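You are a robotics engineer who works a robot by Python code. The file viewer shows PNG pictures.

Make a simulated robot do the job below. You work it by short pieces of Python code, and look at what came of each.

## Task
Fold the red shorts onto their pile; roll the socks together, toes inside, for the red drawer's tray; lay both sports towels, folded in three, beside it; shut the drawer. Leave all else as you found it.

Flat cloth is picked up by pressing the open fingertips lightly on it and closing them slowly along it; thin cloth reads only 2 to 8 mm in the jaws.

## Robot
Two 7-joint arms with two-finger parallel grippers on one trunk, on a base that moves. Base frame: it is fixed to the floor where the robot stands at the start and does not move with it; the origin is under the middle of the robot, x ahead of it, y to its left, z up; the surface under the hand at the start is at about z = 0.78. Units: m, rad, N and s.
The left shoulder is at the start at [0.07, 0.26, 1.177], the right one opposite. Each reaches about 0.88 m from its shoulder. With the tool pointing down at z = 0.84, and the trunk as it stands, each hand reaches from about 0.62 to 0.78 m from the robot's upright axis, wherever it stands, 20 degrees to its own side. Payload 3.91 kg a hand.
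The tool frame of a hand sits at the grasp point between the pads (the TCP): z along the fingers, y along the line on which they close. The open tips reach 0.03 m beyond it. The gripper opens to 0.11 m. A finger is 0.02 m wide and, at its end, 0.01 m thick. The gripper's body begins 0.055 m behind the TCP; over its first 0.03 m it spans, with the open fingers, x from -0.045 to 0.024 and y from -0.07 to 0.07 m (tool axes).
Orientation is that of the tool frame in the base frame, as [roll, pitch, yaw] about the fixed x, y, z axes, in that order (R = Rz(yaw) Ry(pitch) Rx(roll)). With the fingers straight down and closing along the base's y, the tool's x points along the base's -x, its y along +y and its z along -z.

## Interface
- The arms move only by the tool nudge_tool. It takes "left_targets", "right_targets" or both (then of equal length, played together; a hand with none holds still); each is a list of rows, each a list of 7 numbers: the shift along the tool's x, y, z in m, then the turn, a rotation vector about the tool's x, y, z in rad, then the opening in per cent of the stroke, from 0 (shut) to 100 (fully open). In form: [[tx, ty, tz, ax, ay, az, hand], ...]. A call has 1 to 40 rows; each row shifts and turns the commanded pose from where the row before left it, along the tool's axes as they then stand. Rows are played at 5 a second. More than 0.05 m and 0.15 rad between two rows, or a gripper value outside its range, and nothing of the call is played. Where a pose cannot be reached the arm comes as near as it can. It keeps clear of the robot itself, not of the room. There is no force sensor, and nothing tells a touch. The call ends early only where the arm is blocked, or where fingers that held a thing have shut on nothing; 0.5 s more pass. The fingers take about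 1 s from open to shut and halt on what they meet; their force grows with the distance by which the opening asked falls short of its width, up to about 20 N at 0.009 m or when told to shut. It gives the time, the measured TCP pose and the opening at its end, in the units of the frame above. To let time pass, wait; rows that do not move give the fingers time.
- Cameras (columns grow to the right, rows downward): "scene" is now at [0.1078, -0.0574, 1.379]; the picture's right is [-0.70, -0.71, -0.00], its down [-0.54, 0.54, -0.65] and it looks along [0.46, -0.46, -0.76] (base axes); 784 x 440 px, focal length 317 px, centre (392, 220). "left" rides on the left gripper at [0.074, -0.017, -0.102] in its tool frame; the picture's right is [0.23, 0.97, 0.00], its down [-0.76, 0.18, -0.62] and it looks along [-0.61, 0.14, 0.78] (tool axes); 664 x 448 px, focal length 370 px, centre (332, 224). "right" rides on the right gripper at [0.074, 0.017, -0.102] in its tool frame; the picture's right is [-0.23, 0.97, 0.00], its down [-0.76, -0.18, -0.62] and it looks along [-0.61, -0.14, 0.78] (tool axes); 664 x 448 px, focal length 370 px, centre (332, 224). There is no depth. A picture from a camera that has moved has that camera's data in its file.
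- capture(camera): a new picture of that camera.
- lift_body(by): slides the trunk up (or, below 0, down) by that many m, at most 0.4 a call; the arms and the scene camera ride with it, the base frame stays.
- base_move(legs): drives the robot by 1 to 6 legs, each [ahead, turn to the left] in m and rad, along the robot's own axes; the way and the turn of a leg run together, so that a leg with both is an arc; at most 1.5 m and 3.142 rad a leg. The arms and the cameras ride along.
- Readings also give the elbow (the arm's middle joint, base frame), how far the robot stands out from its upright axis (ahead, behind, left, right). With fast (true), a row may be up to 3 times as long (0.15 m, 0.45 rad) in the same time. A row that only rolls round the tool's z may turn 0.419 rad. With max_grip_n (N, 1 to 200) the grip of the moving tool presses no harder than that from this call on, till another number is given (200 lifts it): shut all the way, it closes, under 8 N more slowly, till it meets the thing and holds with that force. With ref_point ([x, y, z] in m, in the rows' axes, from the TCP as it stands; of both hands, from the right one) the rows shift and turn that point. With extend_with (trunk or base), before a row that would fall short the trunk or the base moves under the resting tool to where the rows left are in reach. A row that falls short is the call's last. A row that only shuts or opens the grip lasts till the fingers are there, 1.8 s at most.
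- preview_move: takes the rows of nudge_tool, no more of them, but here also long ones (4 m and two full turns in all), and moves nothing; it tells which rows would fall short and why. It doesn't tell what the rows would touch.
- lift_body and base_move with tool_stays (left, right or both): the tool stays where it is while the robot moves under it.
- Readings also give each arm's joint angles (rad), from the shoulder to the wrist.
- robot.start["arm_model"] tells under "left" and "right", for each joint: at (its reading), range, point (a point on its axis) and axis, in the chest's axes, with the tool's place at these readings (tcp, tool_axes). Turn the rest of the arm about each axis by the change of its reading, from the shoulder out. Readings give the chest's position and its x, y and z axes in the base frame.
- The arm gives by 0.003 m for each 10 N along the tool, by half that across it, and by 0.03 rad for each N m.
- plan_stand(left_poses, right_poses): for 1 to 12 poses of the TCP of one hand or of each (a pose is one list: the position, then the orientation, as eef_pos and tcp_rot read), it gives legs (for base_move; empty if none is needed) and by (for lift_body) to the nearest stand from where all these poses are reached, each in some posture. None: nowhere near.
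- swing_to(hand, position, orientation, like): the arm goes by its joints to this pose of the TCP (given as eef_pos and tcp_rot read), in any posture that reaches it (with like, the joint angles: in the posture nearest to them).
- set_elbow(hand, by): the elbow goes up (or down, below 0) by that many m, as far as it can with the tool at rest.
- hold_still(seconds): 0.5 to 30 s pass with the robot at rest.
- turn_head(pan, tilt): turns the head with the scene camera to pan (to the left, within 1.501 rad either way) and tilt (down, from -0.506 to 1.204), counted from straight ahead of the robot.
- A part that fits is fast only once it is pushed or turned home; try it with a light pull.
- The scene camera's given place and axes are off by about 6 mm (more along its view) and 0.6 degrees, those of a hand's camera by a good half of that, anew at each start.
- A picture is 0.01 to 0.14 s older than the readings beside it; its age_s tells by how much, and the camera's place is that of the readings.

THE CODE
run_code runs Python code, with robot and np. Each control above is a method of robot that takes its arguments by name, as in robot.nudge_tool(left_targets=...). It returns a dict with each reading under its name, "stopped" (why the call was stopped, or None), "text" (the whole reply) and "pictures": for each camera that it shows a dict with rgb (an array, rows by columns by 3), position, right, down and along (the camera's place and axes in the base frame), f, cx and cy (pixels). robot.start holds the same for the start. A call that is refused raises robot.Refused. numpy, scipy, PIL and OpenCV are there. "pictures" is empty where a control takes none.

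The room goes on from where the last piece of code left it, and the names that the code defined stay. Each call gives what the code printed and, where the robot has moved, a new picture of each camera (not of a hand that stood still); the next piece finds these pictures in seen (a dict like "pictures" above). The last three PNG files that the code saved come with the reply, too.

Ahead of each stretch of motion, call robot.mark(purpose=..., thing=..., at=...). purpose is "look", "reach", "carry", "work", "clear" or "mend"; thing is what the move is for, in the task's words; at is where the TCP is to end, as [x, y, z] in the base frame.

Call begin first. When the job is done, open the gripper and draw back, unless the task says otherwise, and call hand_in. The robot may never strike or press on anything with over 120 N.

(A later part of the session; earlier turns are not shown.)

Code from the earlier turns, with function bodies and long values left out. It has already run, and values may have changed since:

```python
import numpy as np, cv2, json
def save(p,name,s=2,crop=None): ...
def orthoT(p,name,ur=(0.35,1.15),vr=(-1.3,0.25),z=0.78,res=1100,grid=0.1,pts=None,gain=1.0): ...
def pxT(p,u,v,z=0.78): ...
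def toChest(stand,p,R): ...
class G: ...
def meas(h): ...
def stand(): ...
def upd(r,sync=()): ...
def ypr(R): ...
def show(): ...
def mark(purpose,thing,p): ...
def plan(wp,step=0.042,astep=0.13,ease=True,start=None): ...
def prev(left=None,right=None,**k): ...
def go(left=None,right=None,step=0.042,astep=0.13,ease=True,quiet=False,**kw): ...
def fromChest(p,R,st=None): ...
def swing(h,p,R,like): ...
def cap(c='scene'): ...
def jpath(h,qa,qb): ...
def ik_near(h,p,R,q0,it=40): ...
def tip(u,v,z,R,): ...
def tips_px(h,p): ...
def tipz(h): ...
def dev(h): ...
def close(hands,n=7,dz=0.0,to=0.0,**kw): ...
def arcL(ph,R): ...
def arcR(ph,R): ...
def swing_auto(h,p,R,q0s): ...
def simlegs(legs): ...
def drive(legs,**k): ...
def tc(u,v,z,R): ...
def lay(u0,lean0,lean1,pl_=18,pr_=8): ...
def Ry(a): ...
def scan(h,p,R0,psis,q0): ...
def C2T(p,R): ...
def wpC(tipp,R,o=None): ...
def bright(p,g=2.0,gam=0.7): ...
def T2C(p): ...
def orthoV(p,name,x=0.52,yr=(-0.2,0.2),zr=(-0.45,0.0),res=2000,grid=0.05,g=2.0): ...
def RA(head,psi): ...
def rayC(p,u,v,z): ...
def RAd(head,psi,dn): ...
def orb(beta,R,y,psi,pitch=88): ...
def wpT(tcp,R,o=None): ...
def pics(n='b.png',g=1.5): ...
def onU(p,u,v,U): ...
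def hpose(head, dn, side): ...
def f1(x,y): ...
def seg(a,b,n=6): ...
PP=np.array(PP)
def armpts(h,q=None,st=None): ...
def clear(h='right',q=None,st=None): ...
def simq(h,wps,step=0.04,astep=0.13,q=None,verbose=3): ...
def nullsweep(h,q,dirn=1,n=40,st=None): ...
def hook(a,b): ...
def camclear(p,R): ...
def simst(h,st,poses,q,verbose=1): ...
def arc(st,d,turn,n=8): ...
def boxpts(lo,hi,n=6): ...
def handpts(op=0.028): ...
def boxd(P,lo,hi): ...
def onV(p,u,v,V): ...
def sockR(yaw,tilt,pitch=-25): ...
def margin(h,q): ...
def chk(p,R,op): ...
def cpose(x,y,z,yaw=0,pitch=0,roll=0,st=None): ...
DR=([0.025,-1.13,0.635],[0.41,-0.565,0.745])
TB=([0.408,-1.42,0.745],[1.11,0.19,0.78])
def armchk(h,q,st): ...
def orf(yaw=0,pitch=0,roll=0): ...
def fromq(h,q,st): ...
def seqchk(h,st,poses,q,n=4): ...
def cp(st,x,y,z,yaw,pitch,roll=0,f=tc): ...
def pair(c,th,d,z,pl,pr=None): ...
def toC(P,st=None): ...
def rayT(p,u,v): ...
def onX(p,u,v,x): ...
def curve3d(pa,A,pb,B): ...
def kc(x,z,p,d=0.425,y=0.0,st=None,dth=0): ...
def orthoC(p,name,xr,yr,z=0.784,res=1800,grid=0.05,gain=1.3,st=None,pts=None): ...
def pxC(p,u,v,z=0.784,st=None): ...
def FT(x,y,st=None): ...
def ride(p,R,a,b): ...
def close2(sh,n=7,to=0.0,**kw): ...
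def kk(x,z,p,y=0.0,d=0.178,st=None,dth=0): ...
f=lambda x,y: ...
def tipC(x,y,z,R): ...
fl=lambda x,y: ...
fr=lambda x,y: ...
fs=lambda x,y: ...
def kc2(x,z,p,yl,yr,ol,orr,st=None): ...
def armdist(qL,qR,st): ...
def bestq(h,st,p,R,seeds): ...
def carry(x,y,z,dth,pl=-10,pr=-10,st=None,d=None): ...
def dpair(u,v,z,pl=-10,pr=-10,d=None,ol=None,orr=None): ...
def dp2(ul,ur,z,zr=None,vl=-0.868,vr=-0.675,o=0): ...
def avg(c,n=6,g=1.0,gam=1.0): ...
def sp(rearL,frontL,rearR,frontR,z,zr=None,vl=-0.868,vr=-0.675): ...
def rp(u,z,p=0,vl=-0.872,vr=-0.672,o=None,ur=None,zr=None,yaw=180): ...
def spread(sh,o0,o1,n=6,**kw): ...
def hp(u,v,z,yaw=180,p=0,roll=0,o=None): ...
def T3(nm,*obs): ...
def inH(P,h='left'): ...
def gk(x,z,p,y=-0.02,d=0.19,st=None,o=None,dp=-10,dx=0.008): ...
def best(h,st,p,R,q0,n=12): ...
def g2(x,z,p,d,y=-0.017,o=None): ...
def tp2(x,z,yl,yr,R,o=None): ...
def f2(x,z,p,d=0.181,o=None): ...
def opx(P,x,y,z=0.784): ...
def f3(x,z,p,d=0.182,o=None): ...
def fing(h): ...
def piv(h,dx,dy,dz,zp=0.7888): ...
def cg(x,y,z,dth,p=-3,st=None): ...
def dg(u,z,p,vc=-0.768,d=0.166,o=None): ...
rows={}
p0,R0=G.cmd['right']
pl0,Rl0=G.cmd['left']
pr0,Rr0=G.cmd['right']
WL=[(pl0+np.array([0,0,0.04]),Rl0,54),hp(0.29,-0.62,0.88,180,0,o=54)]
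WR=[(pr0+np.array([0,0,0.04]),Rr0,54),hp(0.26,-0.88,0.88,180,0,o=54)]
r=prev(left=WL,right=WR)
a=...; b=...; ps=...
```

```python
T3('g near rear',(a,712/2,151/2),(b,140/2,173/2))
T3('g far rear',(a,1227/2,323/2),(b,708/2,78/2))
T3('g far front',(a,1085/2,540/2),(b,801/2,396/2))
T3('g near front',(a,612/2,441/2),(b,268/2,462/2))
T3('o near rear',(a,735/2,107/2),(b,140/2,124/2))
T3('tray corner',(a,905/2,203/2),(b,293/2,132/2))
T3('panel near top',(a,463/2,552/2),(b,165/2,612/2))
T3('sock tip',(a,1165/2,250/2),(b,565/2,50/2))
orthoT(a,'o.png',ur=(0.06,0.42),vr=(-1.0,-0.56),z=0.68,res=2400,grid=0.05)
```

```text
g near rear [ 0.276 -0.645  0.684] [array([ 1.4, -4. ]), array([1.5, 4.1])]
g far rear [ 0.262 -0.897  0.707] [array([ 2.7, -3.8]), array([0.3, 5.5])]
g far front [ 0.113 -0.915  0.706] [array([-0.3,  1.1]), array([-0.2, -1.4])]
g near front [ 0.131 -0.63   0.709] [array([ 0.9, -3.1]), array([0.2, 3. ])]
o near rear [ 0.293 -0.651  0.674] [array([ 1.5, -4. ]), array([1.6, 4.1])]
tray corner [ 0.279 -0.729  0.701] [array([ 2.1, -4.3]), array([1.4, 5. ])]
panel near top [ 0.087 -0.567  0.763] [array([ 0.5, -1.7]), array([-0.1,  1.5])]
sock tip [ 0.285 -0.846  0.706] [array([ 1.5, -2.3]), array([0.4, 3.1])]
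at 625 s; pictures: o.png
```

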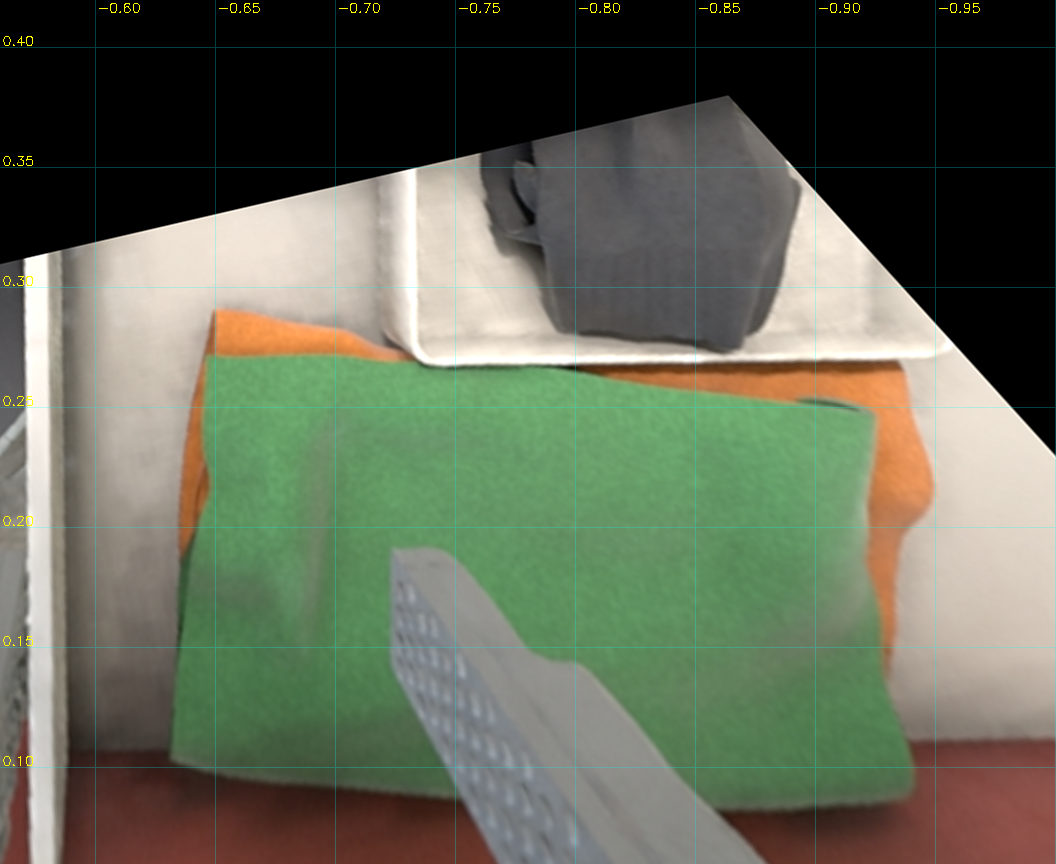

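```python
def pathchk(h,st,wps,q,start,step=0.03):
    q=np.array(q,float);pl=plan({h:wps},step,0.1,start={h:start})[h][1];worst=(9,None);E=0;M=9;TBm=9
    for p,R,o in pl:
        q,e=ik_near(h,*toChest(st,p,R),q,it=8);c=armchk(h,q,st);E=max(E,e);M=min(M,margin(h,q));TBm=min(TBm,c['table'])
        if c['palm']<worst[0]: worst=(c['palm'],armpts(h,q,st)[1].round(2),p.round(2))
    return dict(palm=worst,err=round(E,3),marg=round(M,2),table=TBm,q=q.round(2))
qR=G.st['right_joint angles'];qL=G.st['left_joint angles']
for back,turn in ((0,0),(0.1,0),(0.2,0),(0,-6),(0.1,-6),(0.2,-6)):
    st=arc(stand(),-back,turn)[-1]
    sR=ride(*G.cmd['right'],st,stand());sL=ride(*G.cmd['left'],st,stand())
    print(np.round(st,3))
    for h,q,s in (('right',qR,sR),('left',qL,sL)):
        wps=[hp(0.07,-0.61,0.82,180,0,o=0),hp(0.05,-0.61,0.71,180,-5,o=0),hp(0.25,-0.61,0.71,180,-22,o=0),hp(0.415,-0.61,0.71,180,-38,o=0)]
        print('  ',h,pathchk(h,st,wps,q,s))
```

```text
[  0.247  -0.346 -82.264   1.23 ]
   right {'palm': (0.001, array([-0.17, -0.75,  1.08]), array([ 0.06, -0.61,  0.74])), 'err': np.float64(0.081), 'marg': 0.05, 'table': 0.0, 'q': array([ 0.91,  0.12, -1.96,  1.81, -0.37, -0.72, -1.92])}
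   left {'palm': (0.114, array([ 0.4 , -0.73,  1.14]), array([ 0.07, -0.61,  0.85])), 'err': np.float64(0.235), 'marg': 0.05, 'table': -0.025, 'q': array([ 1.23, -0.35, -2.46,  1.68, -1.42, -0.07,  2.12])}
[  0.233  -0.247 -82.264   1.23 ]
   right {'palm': (-0.023, array([-0.16, -0.69,  1.15]), array([ 0.05, -0.61,  0.78])), 'err': np.float64(0.0), 'marg': 0.17, 'table': 0.0, 'q': array([ 1.  ,  0.12, -1.88,  1.6 , -0.44, -0.45, -1.93])}
   left {'palm': (0.116, array([ 0.39, -0.64,  1.16]), array([ 0.08, -0.61,  0.86])), 'err': np.float64(0.249), 'marg': 0.05, 'table': -0.005, 'q': array([ 1.3 , -0.35, -2.45,  1.41, -1.42, -0.03,  1.76])}
[  0.22   -0.148 -82.264   1.23 ]
   right {'palm': (0.024, array([-0.17, -0.59,  1.14]), array([ 0.06, -0.61,  0.74])), 'err': np.float64(0.0), 'marg': 0.29, 'table': 0.0, 'q': array([ 1.11,  0.05, -1.9 ,  1.28, -0.44, -0.14, -1.95])}
   left {'palm': (0.136, array([ 0.38, -0.54,  1.2 ]), array([ 0.09, -0.6 ,  0.87])), 'err': np.float64(0.337), 'marg': 0.05, 'table': 0.0, 'q': array([ 1.26, -0.35, -2.43,  0.95, -1.42, -0.01,  1.32])}
[  0.247  -0.346 -88.264   1.23 ]
   right {'palm': (-0.007, array([-0.18, -0.73,  1.08]), array([ 0.05, -0.61,  0.74])), 'err': np.float64(0.045), 'marg': 0.05, 'table': 0.0, 'q': array([ 0.89,  0.04, -1.93,  1.75, -0.45, -0.66, -1.96])}
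   left {'palm': (0.085, array([ 0.36, -0.69,  1.02]), array([ 0.05, -0.61,  0.74])), 'err': np.float64(0.192), 'marg': 0.05, 'table': -0.004, 'q': array([ 1.24, -0.35, -2.47,  1.76, -1.42, -0.07,  2.23])}
[  0.238  -0.246 -88.264   1.23 ]
   right {'palm': (-0.008, array([-0.17, -0.67,  1.15]), array([ 0.05, -0.61,  0.78])), 'err': np.float64(0.0), 'marg': 0.26, 'table': 0.0, 'q': array([ 1.02,  0.02, -1.9 ,  1.52, -0.47, -0.38, -1.96])}
   left {'palm': (0.088, array([ 0.35, -0.65,  1.16]), array([ 0.07, -0.61,  0.84])), 'err': np.float64(0.203), 'marg': 0.05, 'table': 0.0, 'q': array([ 1.3 , -0.28, -2.44,  1.51, -1.42, -0.04,  1.87])}
[  0.23   -0.147 -88.264   1.23 ]
   right {'palm': (0.031, array([-0.16, -0.57,  1.14]), array([ 0.05, -0.61,  0.74])), 'err': np.float64(0.0), 'marg': 0.29, 'table': 0.0, 'q': array([ 1.11, -0.05, -1.92,  1.17, -0.47, -0.06, -2.  ])}
   left {'palm': (0.105, array([ 0.35, -0.56,  1.19]), array([ 0.08, -0.61,  0.86])), 'err': np.float64(0.301), 'marg': 0.05, 'table': 0.001, 'q': array([ 1.3 , -0.26, -2.42,  1.11, -1.42,  0.  ,  1.46])}
at 625 s; pictures: none, as the robot has not moved
```

```python
print(stand())
```

```text
(np.float64(0.2465756760955105), np.float64(-0.3459916125544691), np.float64(-82.26400794486344), 1.2303)
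at 625 s; pictures: none, as the robot has not moved
```

```python
print(DR,TB,PP.shape)
p=avg('scene',4)
```

```text
([0.025, -1.13, 0.635], [0.41, -0.565, 0.745]) ([0.408, -1.42, 0.745], [1.11, 0.19, 0.78]) (158, 3)
at 625 s; pictures: none, as the robot has not moved
```

```python
from PIL import Image
Image.fromarray(p['rgb']).resize((1568,880),Image.LANCZOS).save('s.png')
print(PP.round(2)[::4])
for h in ('left','right'):
    Image.fromarray(avg(h,3)['rgb']).save(h+'.png')
```

```text
[[ 0.02 -0.76  0.87]
 [-0.13 -0.7   0.94]
 [ 0.03 -0.9   0.85]
 [-0.25 -0.58  1.13]
 [-0.22 -0.75  1.17]
 [-0.34 -0.73  0.95]
 [-0.18 -1.05  1.06]
 [-0.   -0.79  0.89]
 [-0.03 -0.84  0.91]
 [ 0.01 -0.91  0.88]
 [-0.04 -0.79  0.91]
 [-0.07 -0.84  0.92]
 [-0.03 -0.92  0.9 ]
 [-0.08 -0.77  0.92]
 [-0.11 -0.84  0.93]
 [-0.07 -0.94  0.92]
 [-0.11 -0.76  0.94]
 [-0.14 -0.84  0.95]
 [-0.1  -0.95  0.94]
 [-0.15 -0.76  0.95]
 [-0.18 -0.84  0.96]
 [-0.14 -0.96  0.94]
 [-0.18 -0.75  0.96]
 [-0.21 -0.84  0.97]
 [-0.17 -0.97  0.95]
 [-0.26 -0.75  0.97]
 [-0.29 -0.84  0.99]
 [-0.25 -0.97  0.97]
 [-0.36 -0.78  0.97]
 [-0.39 -0.84  0.99]
 [-0.35 -0.93  0.96]
 [-0.23 -0.69  1.16]
 [-0.25 -0.58  1.13]
 [-0.27 -0.65  1.18]
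 [-0.27 -0.61  1.16]
 [-0.3  -0.57  1.16]
 [-0.28 -0.65  1.18]
 [-0.23 -0.7   1.17]
 [-0.22 -0.75  1.17]
 [-0.26 -0.69  1.19]]
at 625 s; pictures: s.png, left.png, right.png
```

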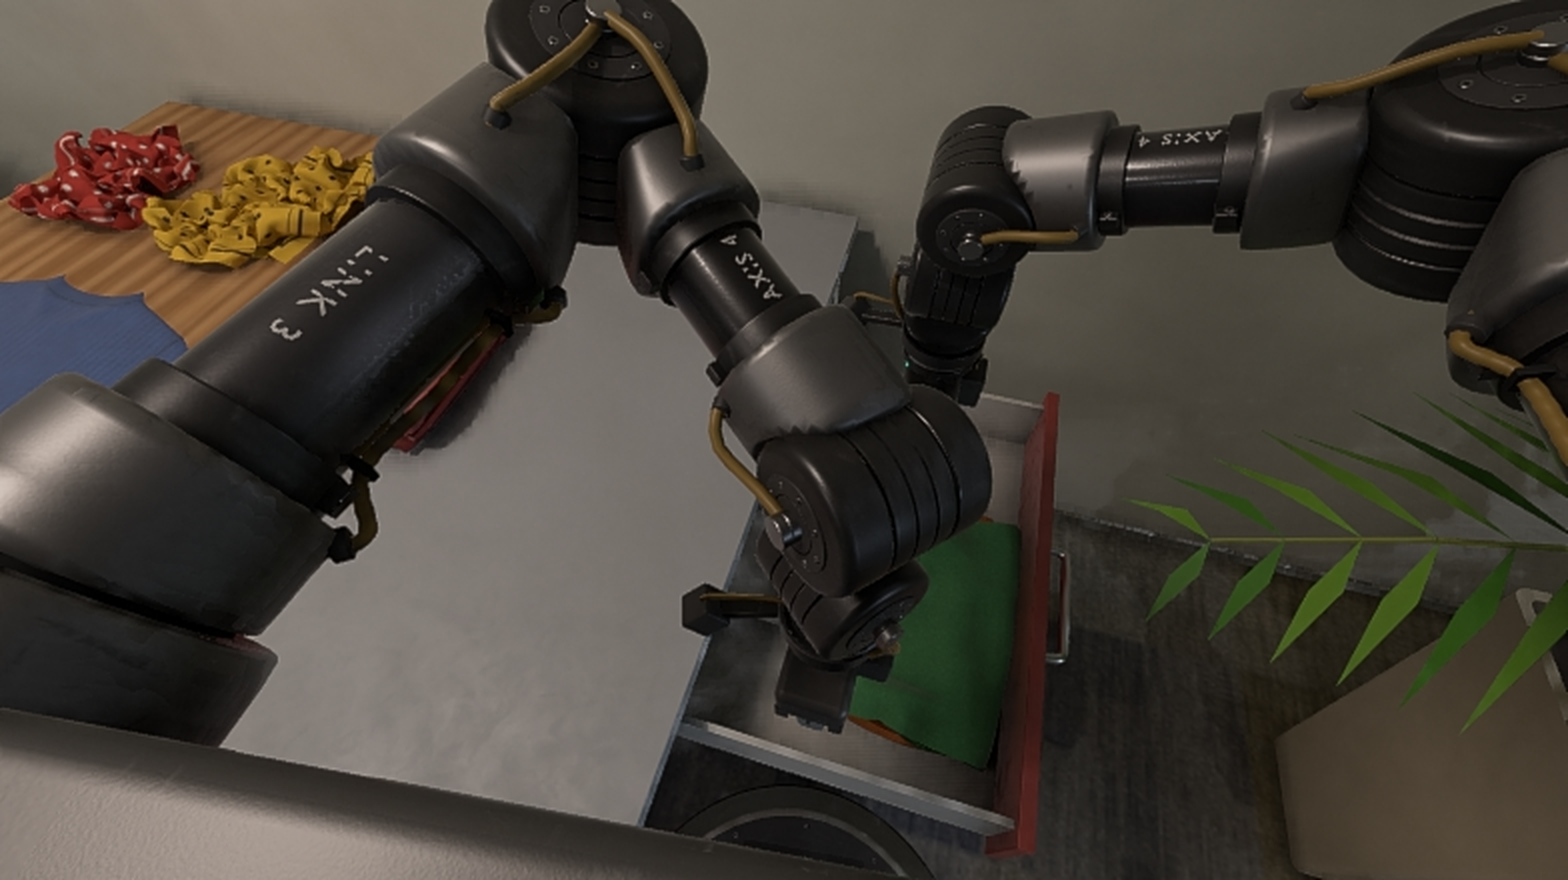

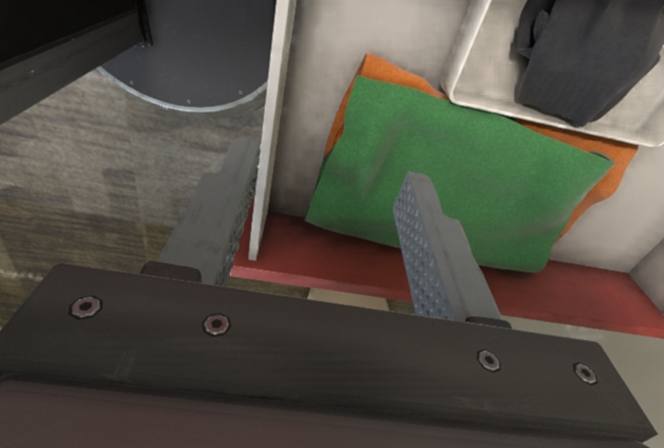

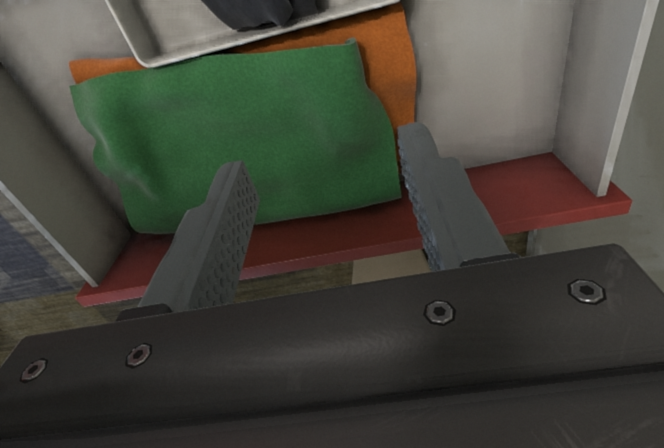

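```python
st0=stand();qR=np.array(G.st['right_joint angles']);qL=np.array(G.st['left_joint angles'])
import itertools
res=[]
for back,cz,(p0,r0) in itertools.product((0,0.12,0.24),(1.23,1.33,1.42),((0,0),(0,25),(0,-25),(15,0),(-20,0))):
    st=arc(st0,-back,0)[-1];st=(st[0],st[1],st[2],cz)
    s=ride(*G.cmd['right'],st,st0)  # pose after riding
    wps=[hp(0.12,-0.63,0.84,180,p0,r0),hp(0.05,-0.60,0.78,180,p0,r0),hp(0.05,-0.60,0.71,180,p0,r0),hp(0.2,-0.60,0.71,180,p0-15,r0/2),hp(0.41,-0.60,0.71,180,-42,0)]
    r=pathchk('right',st,wps,qR,s)
    print(back,cz,p0,r0,r['palm'],r['err'],r['marg'],r['table'])
```

```text
0 1.23 0 0 (0.015, array([-0.01, -0.73,  0.98]), array([ 0.38, -0.6 ,  0.73])) 0.068 0.05 0.01
0 1.23 0 25 (0.062, array([ 0.02, -0.76,  1.01]), array([ 0.37, -0.6 ,  0.73])) 0.303 0.05 0.01
0 1.23 0 -25 (0.006, array([-0.16, -0.78,  1.13]), array([ 0.05, -0.61,  0.79])) 0.0 0.2 0.01
0 1.23 15 0 (0.033, array([ 0.01, -0.74,  0.98]), array([ 0.39, -0.6 ,  0.73])) 0.021 0.05 0.01
0 1.23 -20 0 (-0.047, array([-0.22, -0.75,  1.14]), array([ 0.08, -0.61,  0.85])) 0.072 0.05 0.01
0 1.33 0 0 (0.001, array([-0.14, -0.73,  1.12]), array([ 0.06, -0.6 ,  0.74])) 0.0 0.22 0.01
0 1.33 0 25 (0.094, array([ 0.02, -0.71,  1.05]), array([ 0.05, -0.59,  0.74])) 0.268 0.05 0.01
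0 1.33 0 -25 (0.02, array([-0.13, -0.75,  1.14]), array([ 0.06, -0.61,  0.74])) 0.0 0.28 0.01
0 1.33 15 0 (0.09, array([ 0.02, -0.79,  1.17]), array([ 0.06, -0.6 ,  0.82])) 0.0 0.13 0.01
0 1.33 -20 0 (-0.051, array([-0.24, -0.7 ,  1.17]), array([ 0.08, -0.61,  0.85])) 0.0 0.19 0.01
0 1.42 0 0 (0.038, array([-0.1 , -0.72,  1.17]), array([ 0.06, -0.6 ,  0.74])) 0.0 0.16 0.01
0 1.42 0 25 (0.049, array([-0.09, -0.68,  1.13]), array([ 0.09, -0.59,  0.74])) 0.162 0.05 0.01
0 1.42 0 -25 (0.023, array([-0.08, -0.73,  1.18]), array([ 0.05, -0.61,  0.74])) 0.0 0.29 0.01
0 1.42 15 0 (0.09, array([ 0.  , -0.76,  1.2 ]), array([ 0.06, -0.6 ,  0.81])) 0.0 0.08 0.01
0 1.42 -20 0 (-0.02, array([-0.22, -0.67,  1.2 ]), array([ 0.04, -0.6 ,  0.79])) 0.0 0.3 0.01
0.12 1.23 0 0 (-0.004, array([-0.15, -0.68,  1.16]), array([ 0.05, -0.6 ,  0.79])) 0.0 0.25 0.01
0.12 1.23 0 25 (0.059, array([-0.08, -0.69,  1.11]), array([ 0.09, -0.59,  0.74])) 0.059 0.05 0.01
0.12 1.23 0 -25 (0.001, array([-0.14, -0.68,  1.17]), array([ 0.05, -0.61,  0.8 ])) 0.0 0.27 0.01
0.12 1.23 15 0 (0.082, array([-0.  , -0.65,  1.03]), array([ 0.39, -0.6 ,  0.73])) 0.0 0.12 0.01
0.12 1.23 -20 0 (-0.054, array([-0.27, -0.61,  1.16]), array([ 0.04, -0.6 ,  0.81])) 0.0 0.24 0.01
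0.12 1.33 0 0 (0.026, array([-0.13, -0.65,  1.16]), array([ 0.06, -0.6 ,  0.74])) 0.0 0.29 0.01
0.12 1.33 0 25 (0.049, array([-0.1 , -0.65,  1.14]), array([ 0.06, -0.59,  0.74])) 0.008 0.05 0.01
0.12 1.33 0 -25 (0.023, array([-0.09, -0.66,  1.16]), array([ 0.05, -0.61,  0.74])) 0.0 0.29 0.01
0.12 1.33 15 0 (0.09, array([-0.03, -0.69,  1.22]), array([ 0.06, -0.6 ,  0.82])) 0.0 0.22 0.01
0.12 1.33 -20 0 (-0.023, array([-0.22, -0.6 ,  1.15]), array([ 0.04, -0.6 ,  0.74])) 0.0 0.31 0.01
0.12 1.42 0 0 (0.078, array([-0.1 , -0.64,  1.21]), array([ 0.05, -0.6 ,  0.76])) 0.0 0.23 0.01
0.12 1.42 0 25 (0.083, array([-0.09, -0.64,  1.21]), array([ 0.05, -0.59,  0.8 ])) 0.011 0.05 0.01
0.12 1.42 0 -25 (0.023, array([-0.03, -0.63,  1.18]), array([ 0.05, -0.61,  0.74])) 0.0 0.26 0.01
0.12 1.42 15 0 (0.09, array([-0.02, -0.67,  1.25]), array([ 0.06, -0.6 ,  0.82])) 0.0 0.15 0.01
0.12 1.42 -20 0 (0.035, array([-0.21, -0.61,  1.24]), array([ 0.04, -0.6 ,  0.81])) 0.0 0.3 0.01
0.24 1.23 0 0 (0.058, array([-0.14, -0.57,  1.15]), array([ 0.06, -0.6 ,  0.74])) 0.0 0.29 0.01
0.24 1.23 0 25 (0.054, array([-0.14, -0.56,  1.13]), array([ 0.07, -0.59,  0.74])) 0.0 0.3 0.01
0.24 1.23 0 -25 (0.024, array([-0.07, -0.58,  1.14]), array([ 0.05, -0.61,  0.74])) 0.0 0.23 0.01
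0.24 1.23 15 0 (0.089, array([-0.06, -0.59,  1.21]), array([ 0.06, -0.6 ,  0.82])) 0.0 0.18 0.01
0.24 1.23 -20 0 (-0.004, array([-0.23, -0.53,  1.16]), array([ 0.04, -0.6 ,  0.78])) 0.0 0.32 0.01
0.24 1.33 0 0 (0.08, array([-0.1 , -0.58,  1.25]), array([ 0.08, -0.61,  0.84])) 0.0 0.29 0.01
0.24 1.33 0 25 (0.097, array([-0.11, -0.56,  1.19]), array([ 0.05, -0.59,  0.76])) 0.0 0.15 0.01
0.24 1.33 0 -25 (0.022, array([-0.  , -0.54,  1.15]), array([ 0.05, -0.61,  0.74])) 0.0 0.19 0.01
0.24 1.33 15 0 (0.089, array([-0.03, -0.58,  1.24]), array([ 0.06, -0.6 ,  0.82])) 0.0 0.23 0.01
0.24 1.33 -20 0 (0.039, array([-0.2 , -0.53,  1.2 ]), array([ 0.04, -0.6 ,  0.78])) 0.0 0.29 0.01
0.24 1.42 0 0 (0.08, array([-0.08, -0.56,  1.28]), array([ 0.07, -0.61,  0.84])) 0.042 0.06 0.004
0.24 1.42 0 25 (0.108, array([-0.06, -0.56,  1.28]), array([ 0.1 , -0.61,  0.85])) 0.042 0.05 0.004
0.24 1.42 0 -25 (0.038, array([ 0.03, -0.54,  1.23]), array([ 0.07, -0.63,  0.84])) 0.191 0.05 0.004
0.24 1.42 15 0 (0.089, array([-0.01, -0.56,  1.26]), array([ 0.06, -0.6 ,  0.82])) 0.042 0.05 0.004
0.24 1.42 -20 0 (0.065, array([-0.16, -0.53,  1.26]), array([ 0.06, -0.61,  0.84])) 0.045 0.05 0.004
at 625 s; pictures: none, as the robot has not moved
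```

```python
for px in ((1035/2,853/2),(1020/2,851/2),(1058/2,394/2),(1046/2,394/2)):
    print(px,np.round(pxT(p,*px,0.74),3))
st=arc(st0,-0.24,0)[-1];print(np.round(st,3),np.hypot(st[0]-.44,st[1]-.17))
sR=ride(*G.cmd['right'],st,st0);sL=ride(*G.cmd['left'],st,st0);print(sR[0].round(3),sL[0].round(3))
W=[('over',hp(0.07,-0.60,0.80,180,10)),('pre',hp(0.04,-0.597,0.75,180,10)),('low',hp(0.04,-0.597,0.70,180,10)),('a',hp(0.12,-0.597,0.70,180,5)),('b',hp(0.25,-0.597,0.70,180,-20)),('c',hp(0.36,-0.597,0.70,180,-42)),('end',hp(0.415,-0.597,0.70,180,-45)),('out',hp(0.30,-0.58,0.80,180,-30))]
q=qR;s=sR;QR=[]
for nm,w in W:
    r=pathchk('right',st,[w],q,s);q=r['q'];s=w[:2];QR.append(q);print(nm,r,armpts('right',q,st)[1].round(2),armchk('right',q,st))
for Lw in (hp(0.42,-0.40,0.90),hp(0.50,-0.38,0.90),hp(0.55,-0.42,0.90)):
    r=pathchk('left',st,[Lw],qL,sL);print(r,[round(armdist(r['q'],x,st),2) for x in QR])
print([round(armdist(qL,x,st),2) for x in QR])
```

```text
(517.5, 426.5) [ 0.063 -0.562  0.74 ]
(510.0, 425.5) [ 0.076 -0.56   0.74 ]
(529.0, 197.0) [ 0.064 -1.124  0.74 ]
(523.0, 197.0) [ 0.08  -1.119  0.74 ]
[  0.214  -0.108 -82.264   1.23 ] 0.35824020272696794
[ 0.228 -0.642  0.91 ] [ 0.258 -0.382  0.91 ]
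over {'palm': (0.094, array([-0.07, -0.59,  1.22]), array([ 0.08, -0.6 ,  0.83])), 'err': np.float64(0.0), 'marg': 0.28, 'table': 0.206, 'q': array([ 1.58,  0.31, -2.14,  1.78, -1.19, -0.1 , -1.55])} [-0.07 -0.59  1.22] {'palm': 0.094, 'drawer': 0.052, 'table': 0.252}
pre {'palm': (0.091, array([-0.08, -0.59,  1.21]), array([ 0.07, -0.6 ,  0.82])), 'err': np.float64(0.0), 'marg': 0.3, 'table': 0.254, 'q': array([ 1.49,  0.36, -2.19,  1.72, -1.11, -0.18, -1.64])} [-0.09 -0.58  1.18] {'palm': 0.091, 'drawer': 0.004, 'table': 0.262}
low {'palm': (0.094, array([-0.09, -0.58,  1.17]), array([ 0.05, -0.6 ,  0.77])), 'err': np.float64(0.0), 'marg': 0.34, 'table': 0.254, 'q': array([ 1.39,  0.33, -2.22,  1.59, -1.04, -0.21, -1.72])} [-0.08 -0.58  1.15] {'palm': 0.107, 'drawer': -0.028, 'table': 0.254}
a {'palm': (0.109, array([-0.08, -0.58,  1.14]), array([ 0.06, -0.6 ,  0.73])), 'err': np.float64(0.0), 'marg': 0.36, 'table': 0.185, 'q': array([ 1.37,  0.21, -2.16,  1.52, -1.02, -0.18, -1.68])} [-0.04 -0.58  1.14] {'palm': 0.128, 'drawer': -0.044, 'table': 0.184}
b {'palm': (0.135, array([-0.04, -0.58,  1.14]), array([ 0.13, -0.6 ,  0.73])), 'err': np.float64(0.0), 'marg': 0.42, 'table': 0.124, 'q': array([ 1.26,  0.24, -2.03,  1.47, -0.67, -0.17, -1.84])} [-0.05 -0.57  1.1 ] {'palm': 0.143, 'drawer': -0.051, 'table': 0.125}
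c {'palm': (0.143, array([-0.04, -0.56,  1.07]), array([ 0.3 , -0.6 ,  0.72])), 'err': np.float64(0.0), 'marg': 0.55, 'table': 0.056, 'q': array([ 1.1 ,  0.18, -1.94,  1.29, -0.32, -0.03, -2.03])} [-0.03 -0.55  1.05] {'palm': 0.145, 'drawer': -0.05, 'table': 0.054}
end {'palm': (0.151, array([-0.02, -0.54,  1.05]), array([ 0.35, -0.6 ,  0.72])), 'err': np.float64(0.0), 'marg': 0.46, 'table': 0.009, 'q': array([ 1.06,  0.06, -1.92,  1.14, -0.29,  0.02, -2.03])} [ 0.02 -0.53  1.04] {'palm': 0.17, 'drawer': -0.03, 'table': 0.009}
out {'palm': (0.119, array([-0.07, -0.58,  1.14]), array([ 0.28, -0.58,  0.83])), 'err': np.float64(0.0), 'marg': 0.49, 'table': 0.015, 'q': array([ 1.36,  0.29, -1.91,  1.72, -0.67, -0.21, -1.72])} [-0.06 -0.58  1.14] {'palm': 0.12, 'drawer': 0.049, 'table': 0.101}
{'palm': (0.382, array([ 0.44, -0.52,  1.26]), array([ 0.27, -0.38,  0.91])), 'err': np.float64(0.024), 'marg': 0.05, 'table': 0.116, 'q': array([ 1.75,  0.31, -2.  ,  2.46, -1.21, -0.2 ,  2.01])} [0.35, 0.38, 0.38, 0.33, 0.32, 0.3, 0.28, 0.26]
{'palm': (0.383, array([ 0.44, -0.52,  1.26]), array([ 0.27, -0.38,  0.91])), 'err': np.float64(0.065), 'marg': 0.05, 'table': 0.107, 'q': array([ 1.82,  0.57, -2.16,  2.46, -1.15, -0.26,  1.79])} [0.42, 0.45, 0.46, 0.4, 0.38, 0.35, 0.32, 0.31]
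{'palm': (0.382, array([ 0.45, -0.52,  1.26]), array([ 0.27, -0.38,  0.91])), 'err': np.float64(0.017), 'marg': 0.05, 'table': 0.109, 'q': array([ 1.8 ,  0.79, -2.08,  2.45, -1.22, -0.16,  1.46])} [0.47, 0.5, 0.5, 0.45, 0.43, 0.39, 0.36, 0.36]
[0.26, 0.28, 0.29, 0.25, 0.25, 0.25, 0.23, 0.2]
at 625 s; pictures: none, as the robot has not moved
```

```python
w=hp(0.05,-0.597,0.78,180,10,o=14)
mark('reach','red drawer',hp(0.04,-0.597,0.69,180,10)[0])
drive([[-0.24,0]])
print(np.round(stand(),3))
st=stand();qR=np.array(G.st['right_joint angles'])
r=pathchk('right',st,[w],qR,G.cmd['right']);print(r)
if r['palm'][0]>0.07 and r['err']<0.003:
    go(right=[w])
    print(clear('right'),armpts('right')[1].round(3),G.st['right_joint angles'],r['q'])
```

```text
-> 0.214 -0.108 -82.3
t 626.9 stand [  0.215  -0.109 -82.608   1.23 ]
  left [ 0.2573 -0.3783  0.9113] [179.7  -0.2   0.2] open 0.0588 dev [0. 0. 0.] q [ 1.67 -0.19 -1.9   2.27 -1.24 -0.14  2.28] elb [ 0.43 -0.52  1.26]
  right [ 0.2269 -0.6385  0.9129] [-180.    -0.     0.3] open 0.0594 dev [0. 0. 0.] q [ 1.69  0.08 -1.98  1.52 -1.18  0.13 -1.57] elb [ 0.01 -0.59  1.26]
[  0.215  -0.109 -82.608   1.23 ]
{'palm': (0.09, array([-0.08, -0.59,  1.21]), array([ 0.07, -0.6 ,  0.82])), 'err': np.float64(0.0), 'marg': 0.28, 'table': 0.207, 'q': array([ 1.55,  0.34, -2.17,  1.78, -1.15, -0.14, -1.59])}
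t 628.5 stand [  0.215  -0.109 -82.608   1.23 ]
  left [ 0.2574 -0.3804  0.9107] [ 1.798e+02 -1.000e-01  0.000e+00] open 0.0588 dev [ 0.1 -2.1 -0.6] q [ 1.67 -0.19 -1.9   2.27 -1.24 -0.14  2.28] elb [ 0.43 -0.52  1.26]
  right [ 0.0548 -0.5984  0.8088] [-1.80e+02  1.01e+01 -1.00e-01] open 0.0159 dev [-0.4 -1.4 -0.7] q [ 1.54  0.35 -2.16  1.77 -1.17 -0.14 -1.6 ] elb [-0.09 -0.59  1.2 ]
(np.float64(0.107), array([ 0.06, -0.6 ,  0.87])) [-0.092 -0.586  1.202] [1.541, 0.349, -2.157, 1.766, -1.166, -0.143, -1.6] [ 1.55  0.34 -2.17  1.78 -1.15 -0.14 -1.59]
at 629 s; pictures: scene, right, left
```

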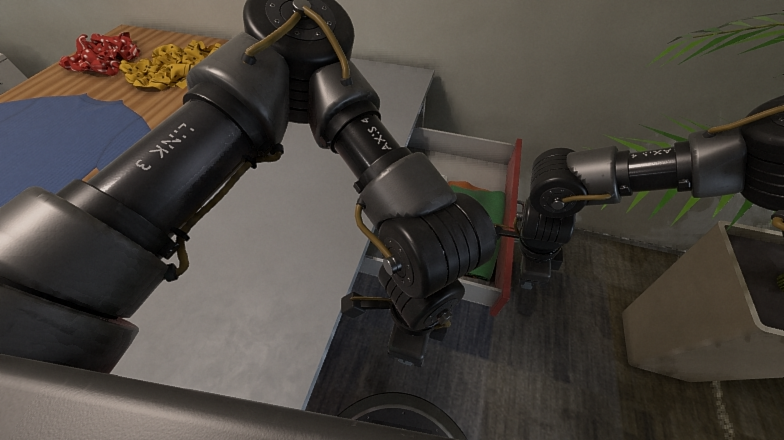

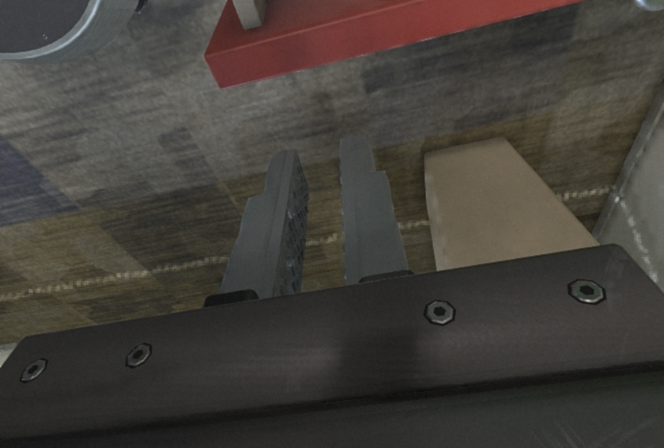

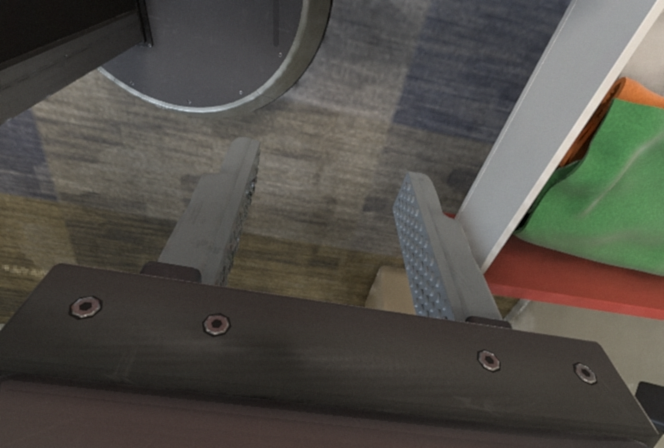

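```python
pr=seen['right']
for px in ((221,87),(206,55),(400,44),(575,3)):
    print(px,np.round(pxT(pr,*px,0.74),3))
st=stand();q=np.array(G.st['right_joint angles']);s=G.cmd['right']
W=[hp(0.042,-0.597,0.745,180,9),hp(0.042,-0.597,0.695,180,6),hp(0.12,-0.597,0.69,180,0),hp(0.24,-0.597,0.69,180,-22),hp(0.36,-0.597,0.69,180,-44),hp(0.415,-0.597,0.69,180,-48)]
for w in W:
    r=pathchk('right',st,[w],q,s);q=r['q'];s=w[:2];print(w[0].round(3),r,round(armdist(np.array(G.st['left_joint angles']),q,st),2))
r=prev(right=W);print(r['text'][:300] if isinstance(r,dict) else r)
```

```text
(221, 87) [ 0.074 -0.554  0.74 ]
(206, 55) [ 0.089 -0.554  0.74 ]
(400, 44) [ 0.074 -0.634  0.74 ]
(575, 3) [ 0.073 -0.702  0.74 ]
[ 0.047 -0.597  0.775] {'palm': (0.09, array([-0.1 , -0.58,  1.19]), array([ 0.05, -0.6 ,  0.79])), 'err': np.float64(0.0), 'marg': 0.33, 'table': 0.262, 'q': array([ 1.47,  0.36, -2.18,  1.71, -1.1 , -0.19, -1.66])} 0.28
[ 0.045 -0.597  0.725] {'palm': (0.09, array([-0.1 , -0.57,  1.14]), array([ 0.05, -0.6 ,  0.72])), 'err': np.float64(0.0), 'marg': 0.36, 'table': 0.26, 'q': array([ 1.37,  0.38, -2.2 ,  1.61, -0.98, -0.23, -1.78])} 0.3
[ 0.12  -0.597  0.72 ] {'palm': (0.095, array([-0.1 , -0.57,  1.14]), array([ 0.06, -0.6 ,  0.72])), 'err': np.float64(0.0), 'marg': 0.38, 'table': 0.195, 'q': array([ 1.34,  0.28, -2.14,  1.53, -0.93, -0.2 , -1.76])} 0.27
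[ 0.229 -0.597  0.718] {'palm': (0.124, array([-0.07, -0.58,  1.13]), array([ 0.13, -0.6 ,  0.72])), 'err': np.float64(0.0), 'marg': 0.44, 'table': 0.134, 'q': array([ 1.23,  0.27, -2.03,  1.47, -0.62, -0.16, -1.9 ])} 0.25
[ 0.339 -0.597  0.712] {'palm': (0.135, array([-0.06, -0.56,  1.07]), array([ 0.27, -0.6 ,  0.72])), 'err': np.float64(0.0), 'marg': 0.55, 'table': 0.062, 'q': array([ 1.06,  0.18, -1.94,  1.25, -0.28,  0.  , -2.07])} 0.25
[ 0.393 -0.597  0.71 ] {'palm': (0.149, array([-0.02, -0.54,  1.03]), array([ 0.35, -0.6 ,  0.71])), 'err': np.float64(0.0), 'marg': 0.46, 'table': 0.012, 'q': array([ 1.02,  0.06, -1.92,  1.09, -0.23,  0.07, -2.08])} 0.23
13 rows: every row is in reach
every row is in reach
at 629 s; pictures: scene
```

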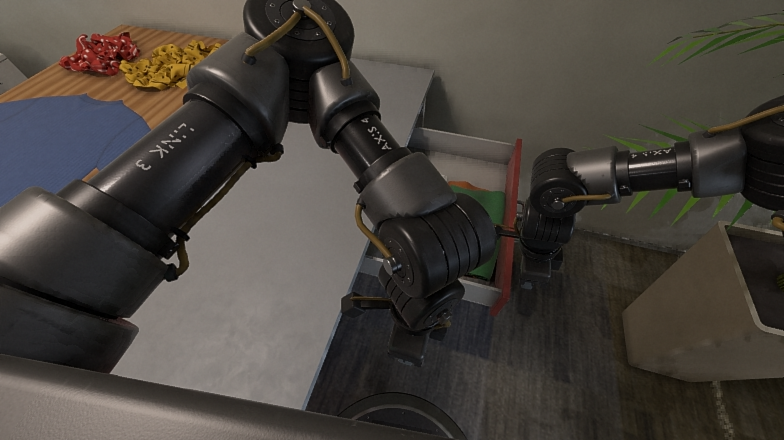

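```python
mark('work','red drawer',hp(0.385,-0.597,0.69,180,-47)[0])
W=[hp(0.044,-0.597,0.74,180,8),hp(0.048,-0.597,0.695,180,4),hp(0.075,-0.597,0.69,180,1),hp(0.13,-0.597,0.69,180,-4),hp(0.24,-0.597,0.69,180,-23),hp(0.34,-0.597,0.69,180,-42),hp(0.385,-0.597,0.69,180,-47)]
r=go(right=W,step=np.array([0.035,0.03,0.011,0.02,0.025,0.025,0.018]))
print(r['stopped'],clear('right'))
```

```text
t 632.7 stand [  0.215  -0.109 -82.608   1.23 ]
  left [ 0.2565 -0.3807  0.9108] [179.7  -0.2   0. ] open 0.0588 dev [-0.8 -2.4 -0.5] q [ 1.67 -0.19 -1.9   2.27 -1.24 -0.14  2.28] elb [ 0.43 -0.52  1.26]
  right [ 0.3548 -0.598   0.7046] [-179.9  -45.6   -0.2] open 0.0165 dev [-8.2 -1.  -5.9] q [ 1.04  0.13 -1.94  1.17 -0.25  0.04 -2.08] elb [-0.01 -0.53  1.03]
None (np.float64(0.151), array([ 0.05, -0.55,  0.98]))
at 633 s; pictures: scene, right
```

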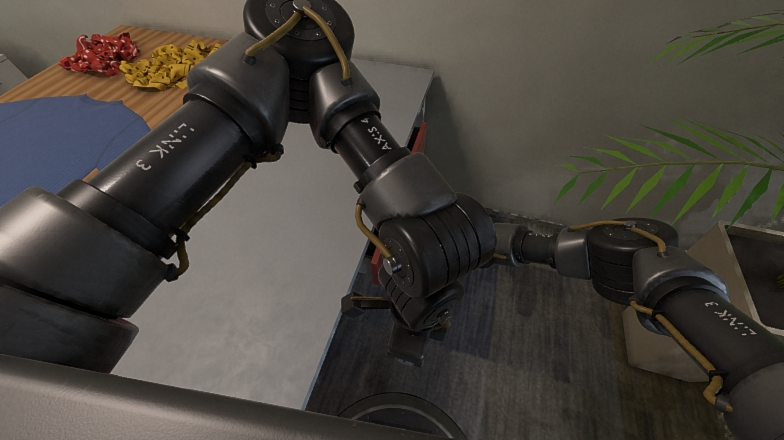

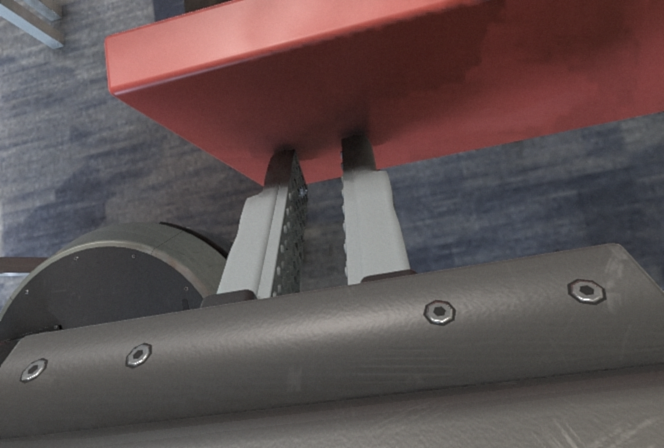

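```python
def face():
    p_,R_=meas('right');return float((p_+R_[:,2]*0.03+R_[:,0]*0.01)[0])
print(round(face(),4))
mark('work','red drawer',hp(0.428,-0.597,0.69,180,-48)[0])
r=go(right=[hp(0.412,-0.597,0.69,180,-48),hp(0.428,-0.597,0.69,180,-48)],step=np.array([0.012,0.005]))
print(r['stopped'],round(face(),4))
```

```text
0.3833
t 634.4 stand [  0.215  -0.109 -82.608   1.23 ]
  left [ 0.2566 -0.3806  0.9107] [179.7  -0.2   0. ] open 0.0588 dev [-0.8 -2.3 -0.6] q [ 1.67 -0.19 -1.9   2.27 -1.24 -0.14  2.28] elb [ 0.43 -0.52  1.26]
  right [ 0.398  -0.5982  0.7043] [-179.9  -46.7   -0.3] open 0.0165 dev [-7.7 -1.2 -5.8] q [ 1.02  0.02 -1.92  1.03 -0.25  0.09 -2.07] elb [ 0.03 -0.52  1.02]
None 0.4267
at 634 s; pictures: scene, right
```

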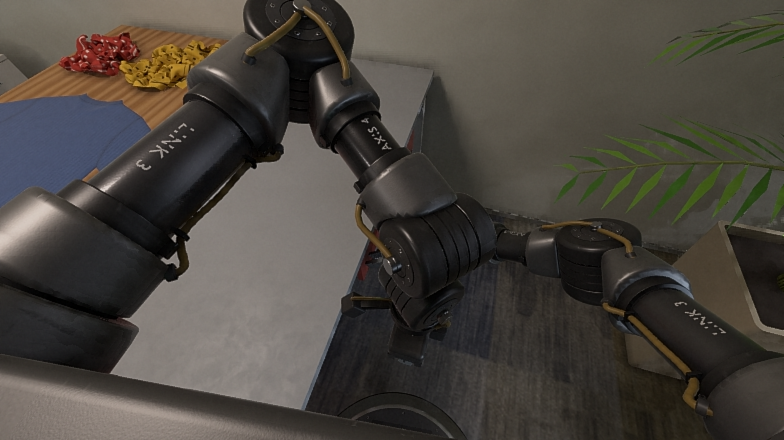

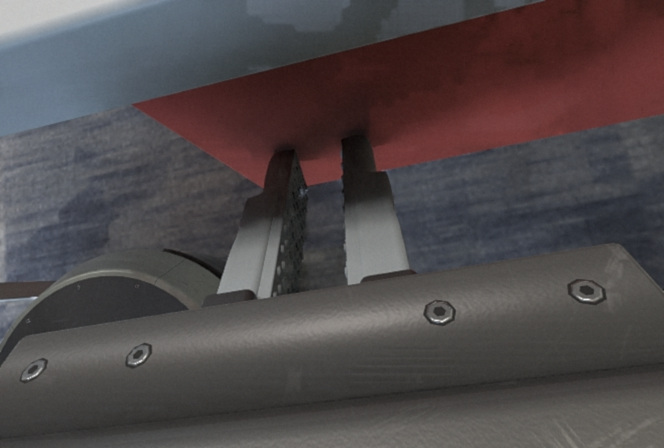

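```python
u=0.428;f0=face()
for k in range(4):
    u+=0.005
    w=hp(u,-0.597,0.69,180,-48)
    r=go(right=[w],step=0.005,quiet=True)
    f=face();lag=(meas('right')[0]-w[0])*1000
    print(round(u,3),round(f,4),round((f-f0)*1000,1),lag.round(1),r['stopped'])
    if f-f0<0.002 or r['stopped'] or lag[0]<-11.5: break
    f0=f
```

```text
0.433 0.4319 5.2 [-7.5 -1.2 -5.7] None
resync right [-0.012 -0.001 -0.006]
0.438 0.4324 0.5 [-12.   -1.2  -5.7] None
at 636 s; pictures: scene, right
```

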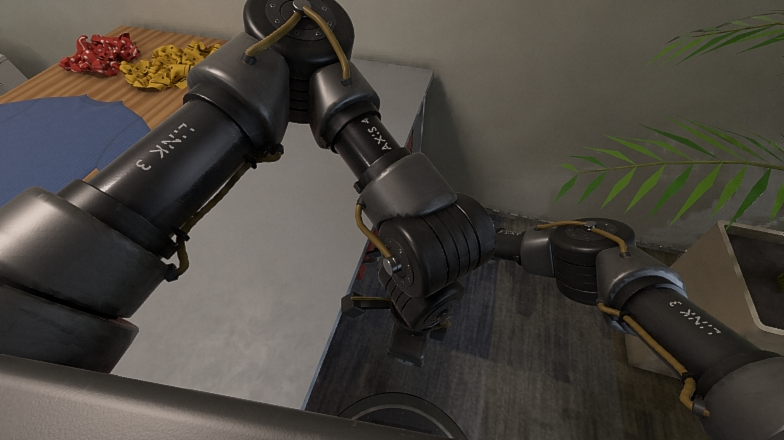

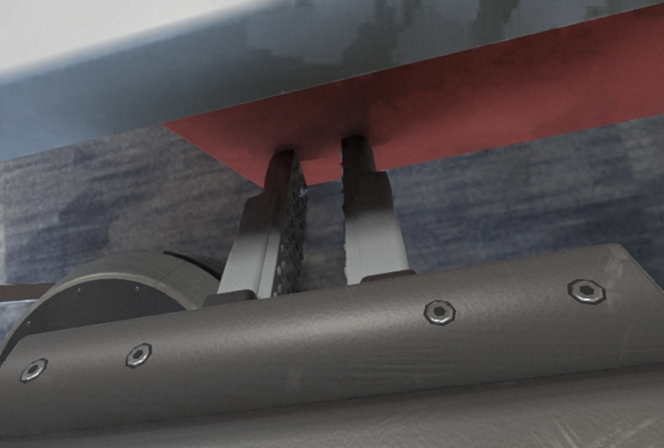

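```python
G.cmd['right']=w[:2]
st=stand();q=np.array(G.st['right_joint angles'])
W=[hp(0.39,-0.597,0.695,180,-48,o=20),hp(0.28,-0.60,0.77,180,-46,o=100)]
r=pathchk('right',st,W,q,G.cmd['right']);print(r,round(armdist(np.array(G.st['left_joint angles']),r['q'],st),2))
if r['palm'][0]>0.07 and r['err']<0.003:
    mark('clear','red drawer',W[-1][0])
    go(right=W,step=0.035);print(clear('right'))
    Image.fromarray(avg('right',4,1.2,0.8)['rgb']).resize((1328,896),Image.LANCZOS).save('r.png')
    ps=avg('scene',4,1.2,0.8);Image.fromarray(ps['rgb']).resize((1568,880),Image.LANCZOS).save('s.png')
```

```text
{'palm': (0.071, array([-0.13, -0.55,  1.09]), array([ 0.26, -0.6 ,  0.79])), 'err': np.float64(0.0), 'marg': 0.43, 'table': 0.003, 'q': array([ 1.2 ,  0.46, -1.92,  1.62, -0.31, -0.04, -2.04])} 0.26
t 637.4 stand [  0.215  -0.109 -82.608   1.23 ]
  left [ 0.2571 -0.3806  0.9104] [ 1.798e+02 -1.000e-01 -0.000e+00] open 0.0588 dev [-0.3 -2.3 -0.9] q [ 1.67 -0.19 -1.9   2.27 -1.24 -0.14  2.28] elb [ 0.43 -0.52  1.26]
  right [ 0.2581 -0.6017  0.7895] [-1.798e+02 -4.620e+01  1.000e-01] open 0.1098 dev [-0.3 -1.7 -1.3] q [ 1.19  0.46 -1.91  1.61 -0.31 -0.03 -2.05] elb [-0.13 -0.55  1.09]
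(np.float64(0.071), array([-0.13, -0.55,  1.09]))
at 637 s; pictures: scene, right, r.png, s.png
```

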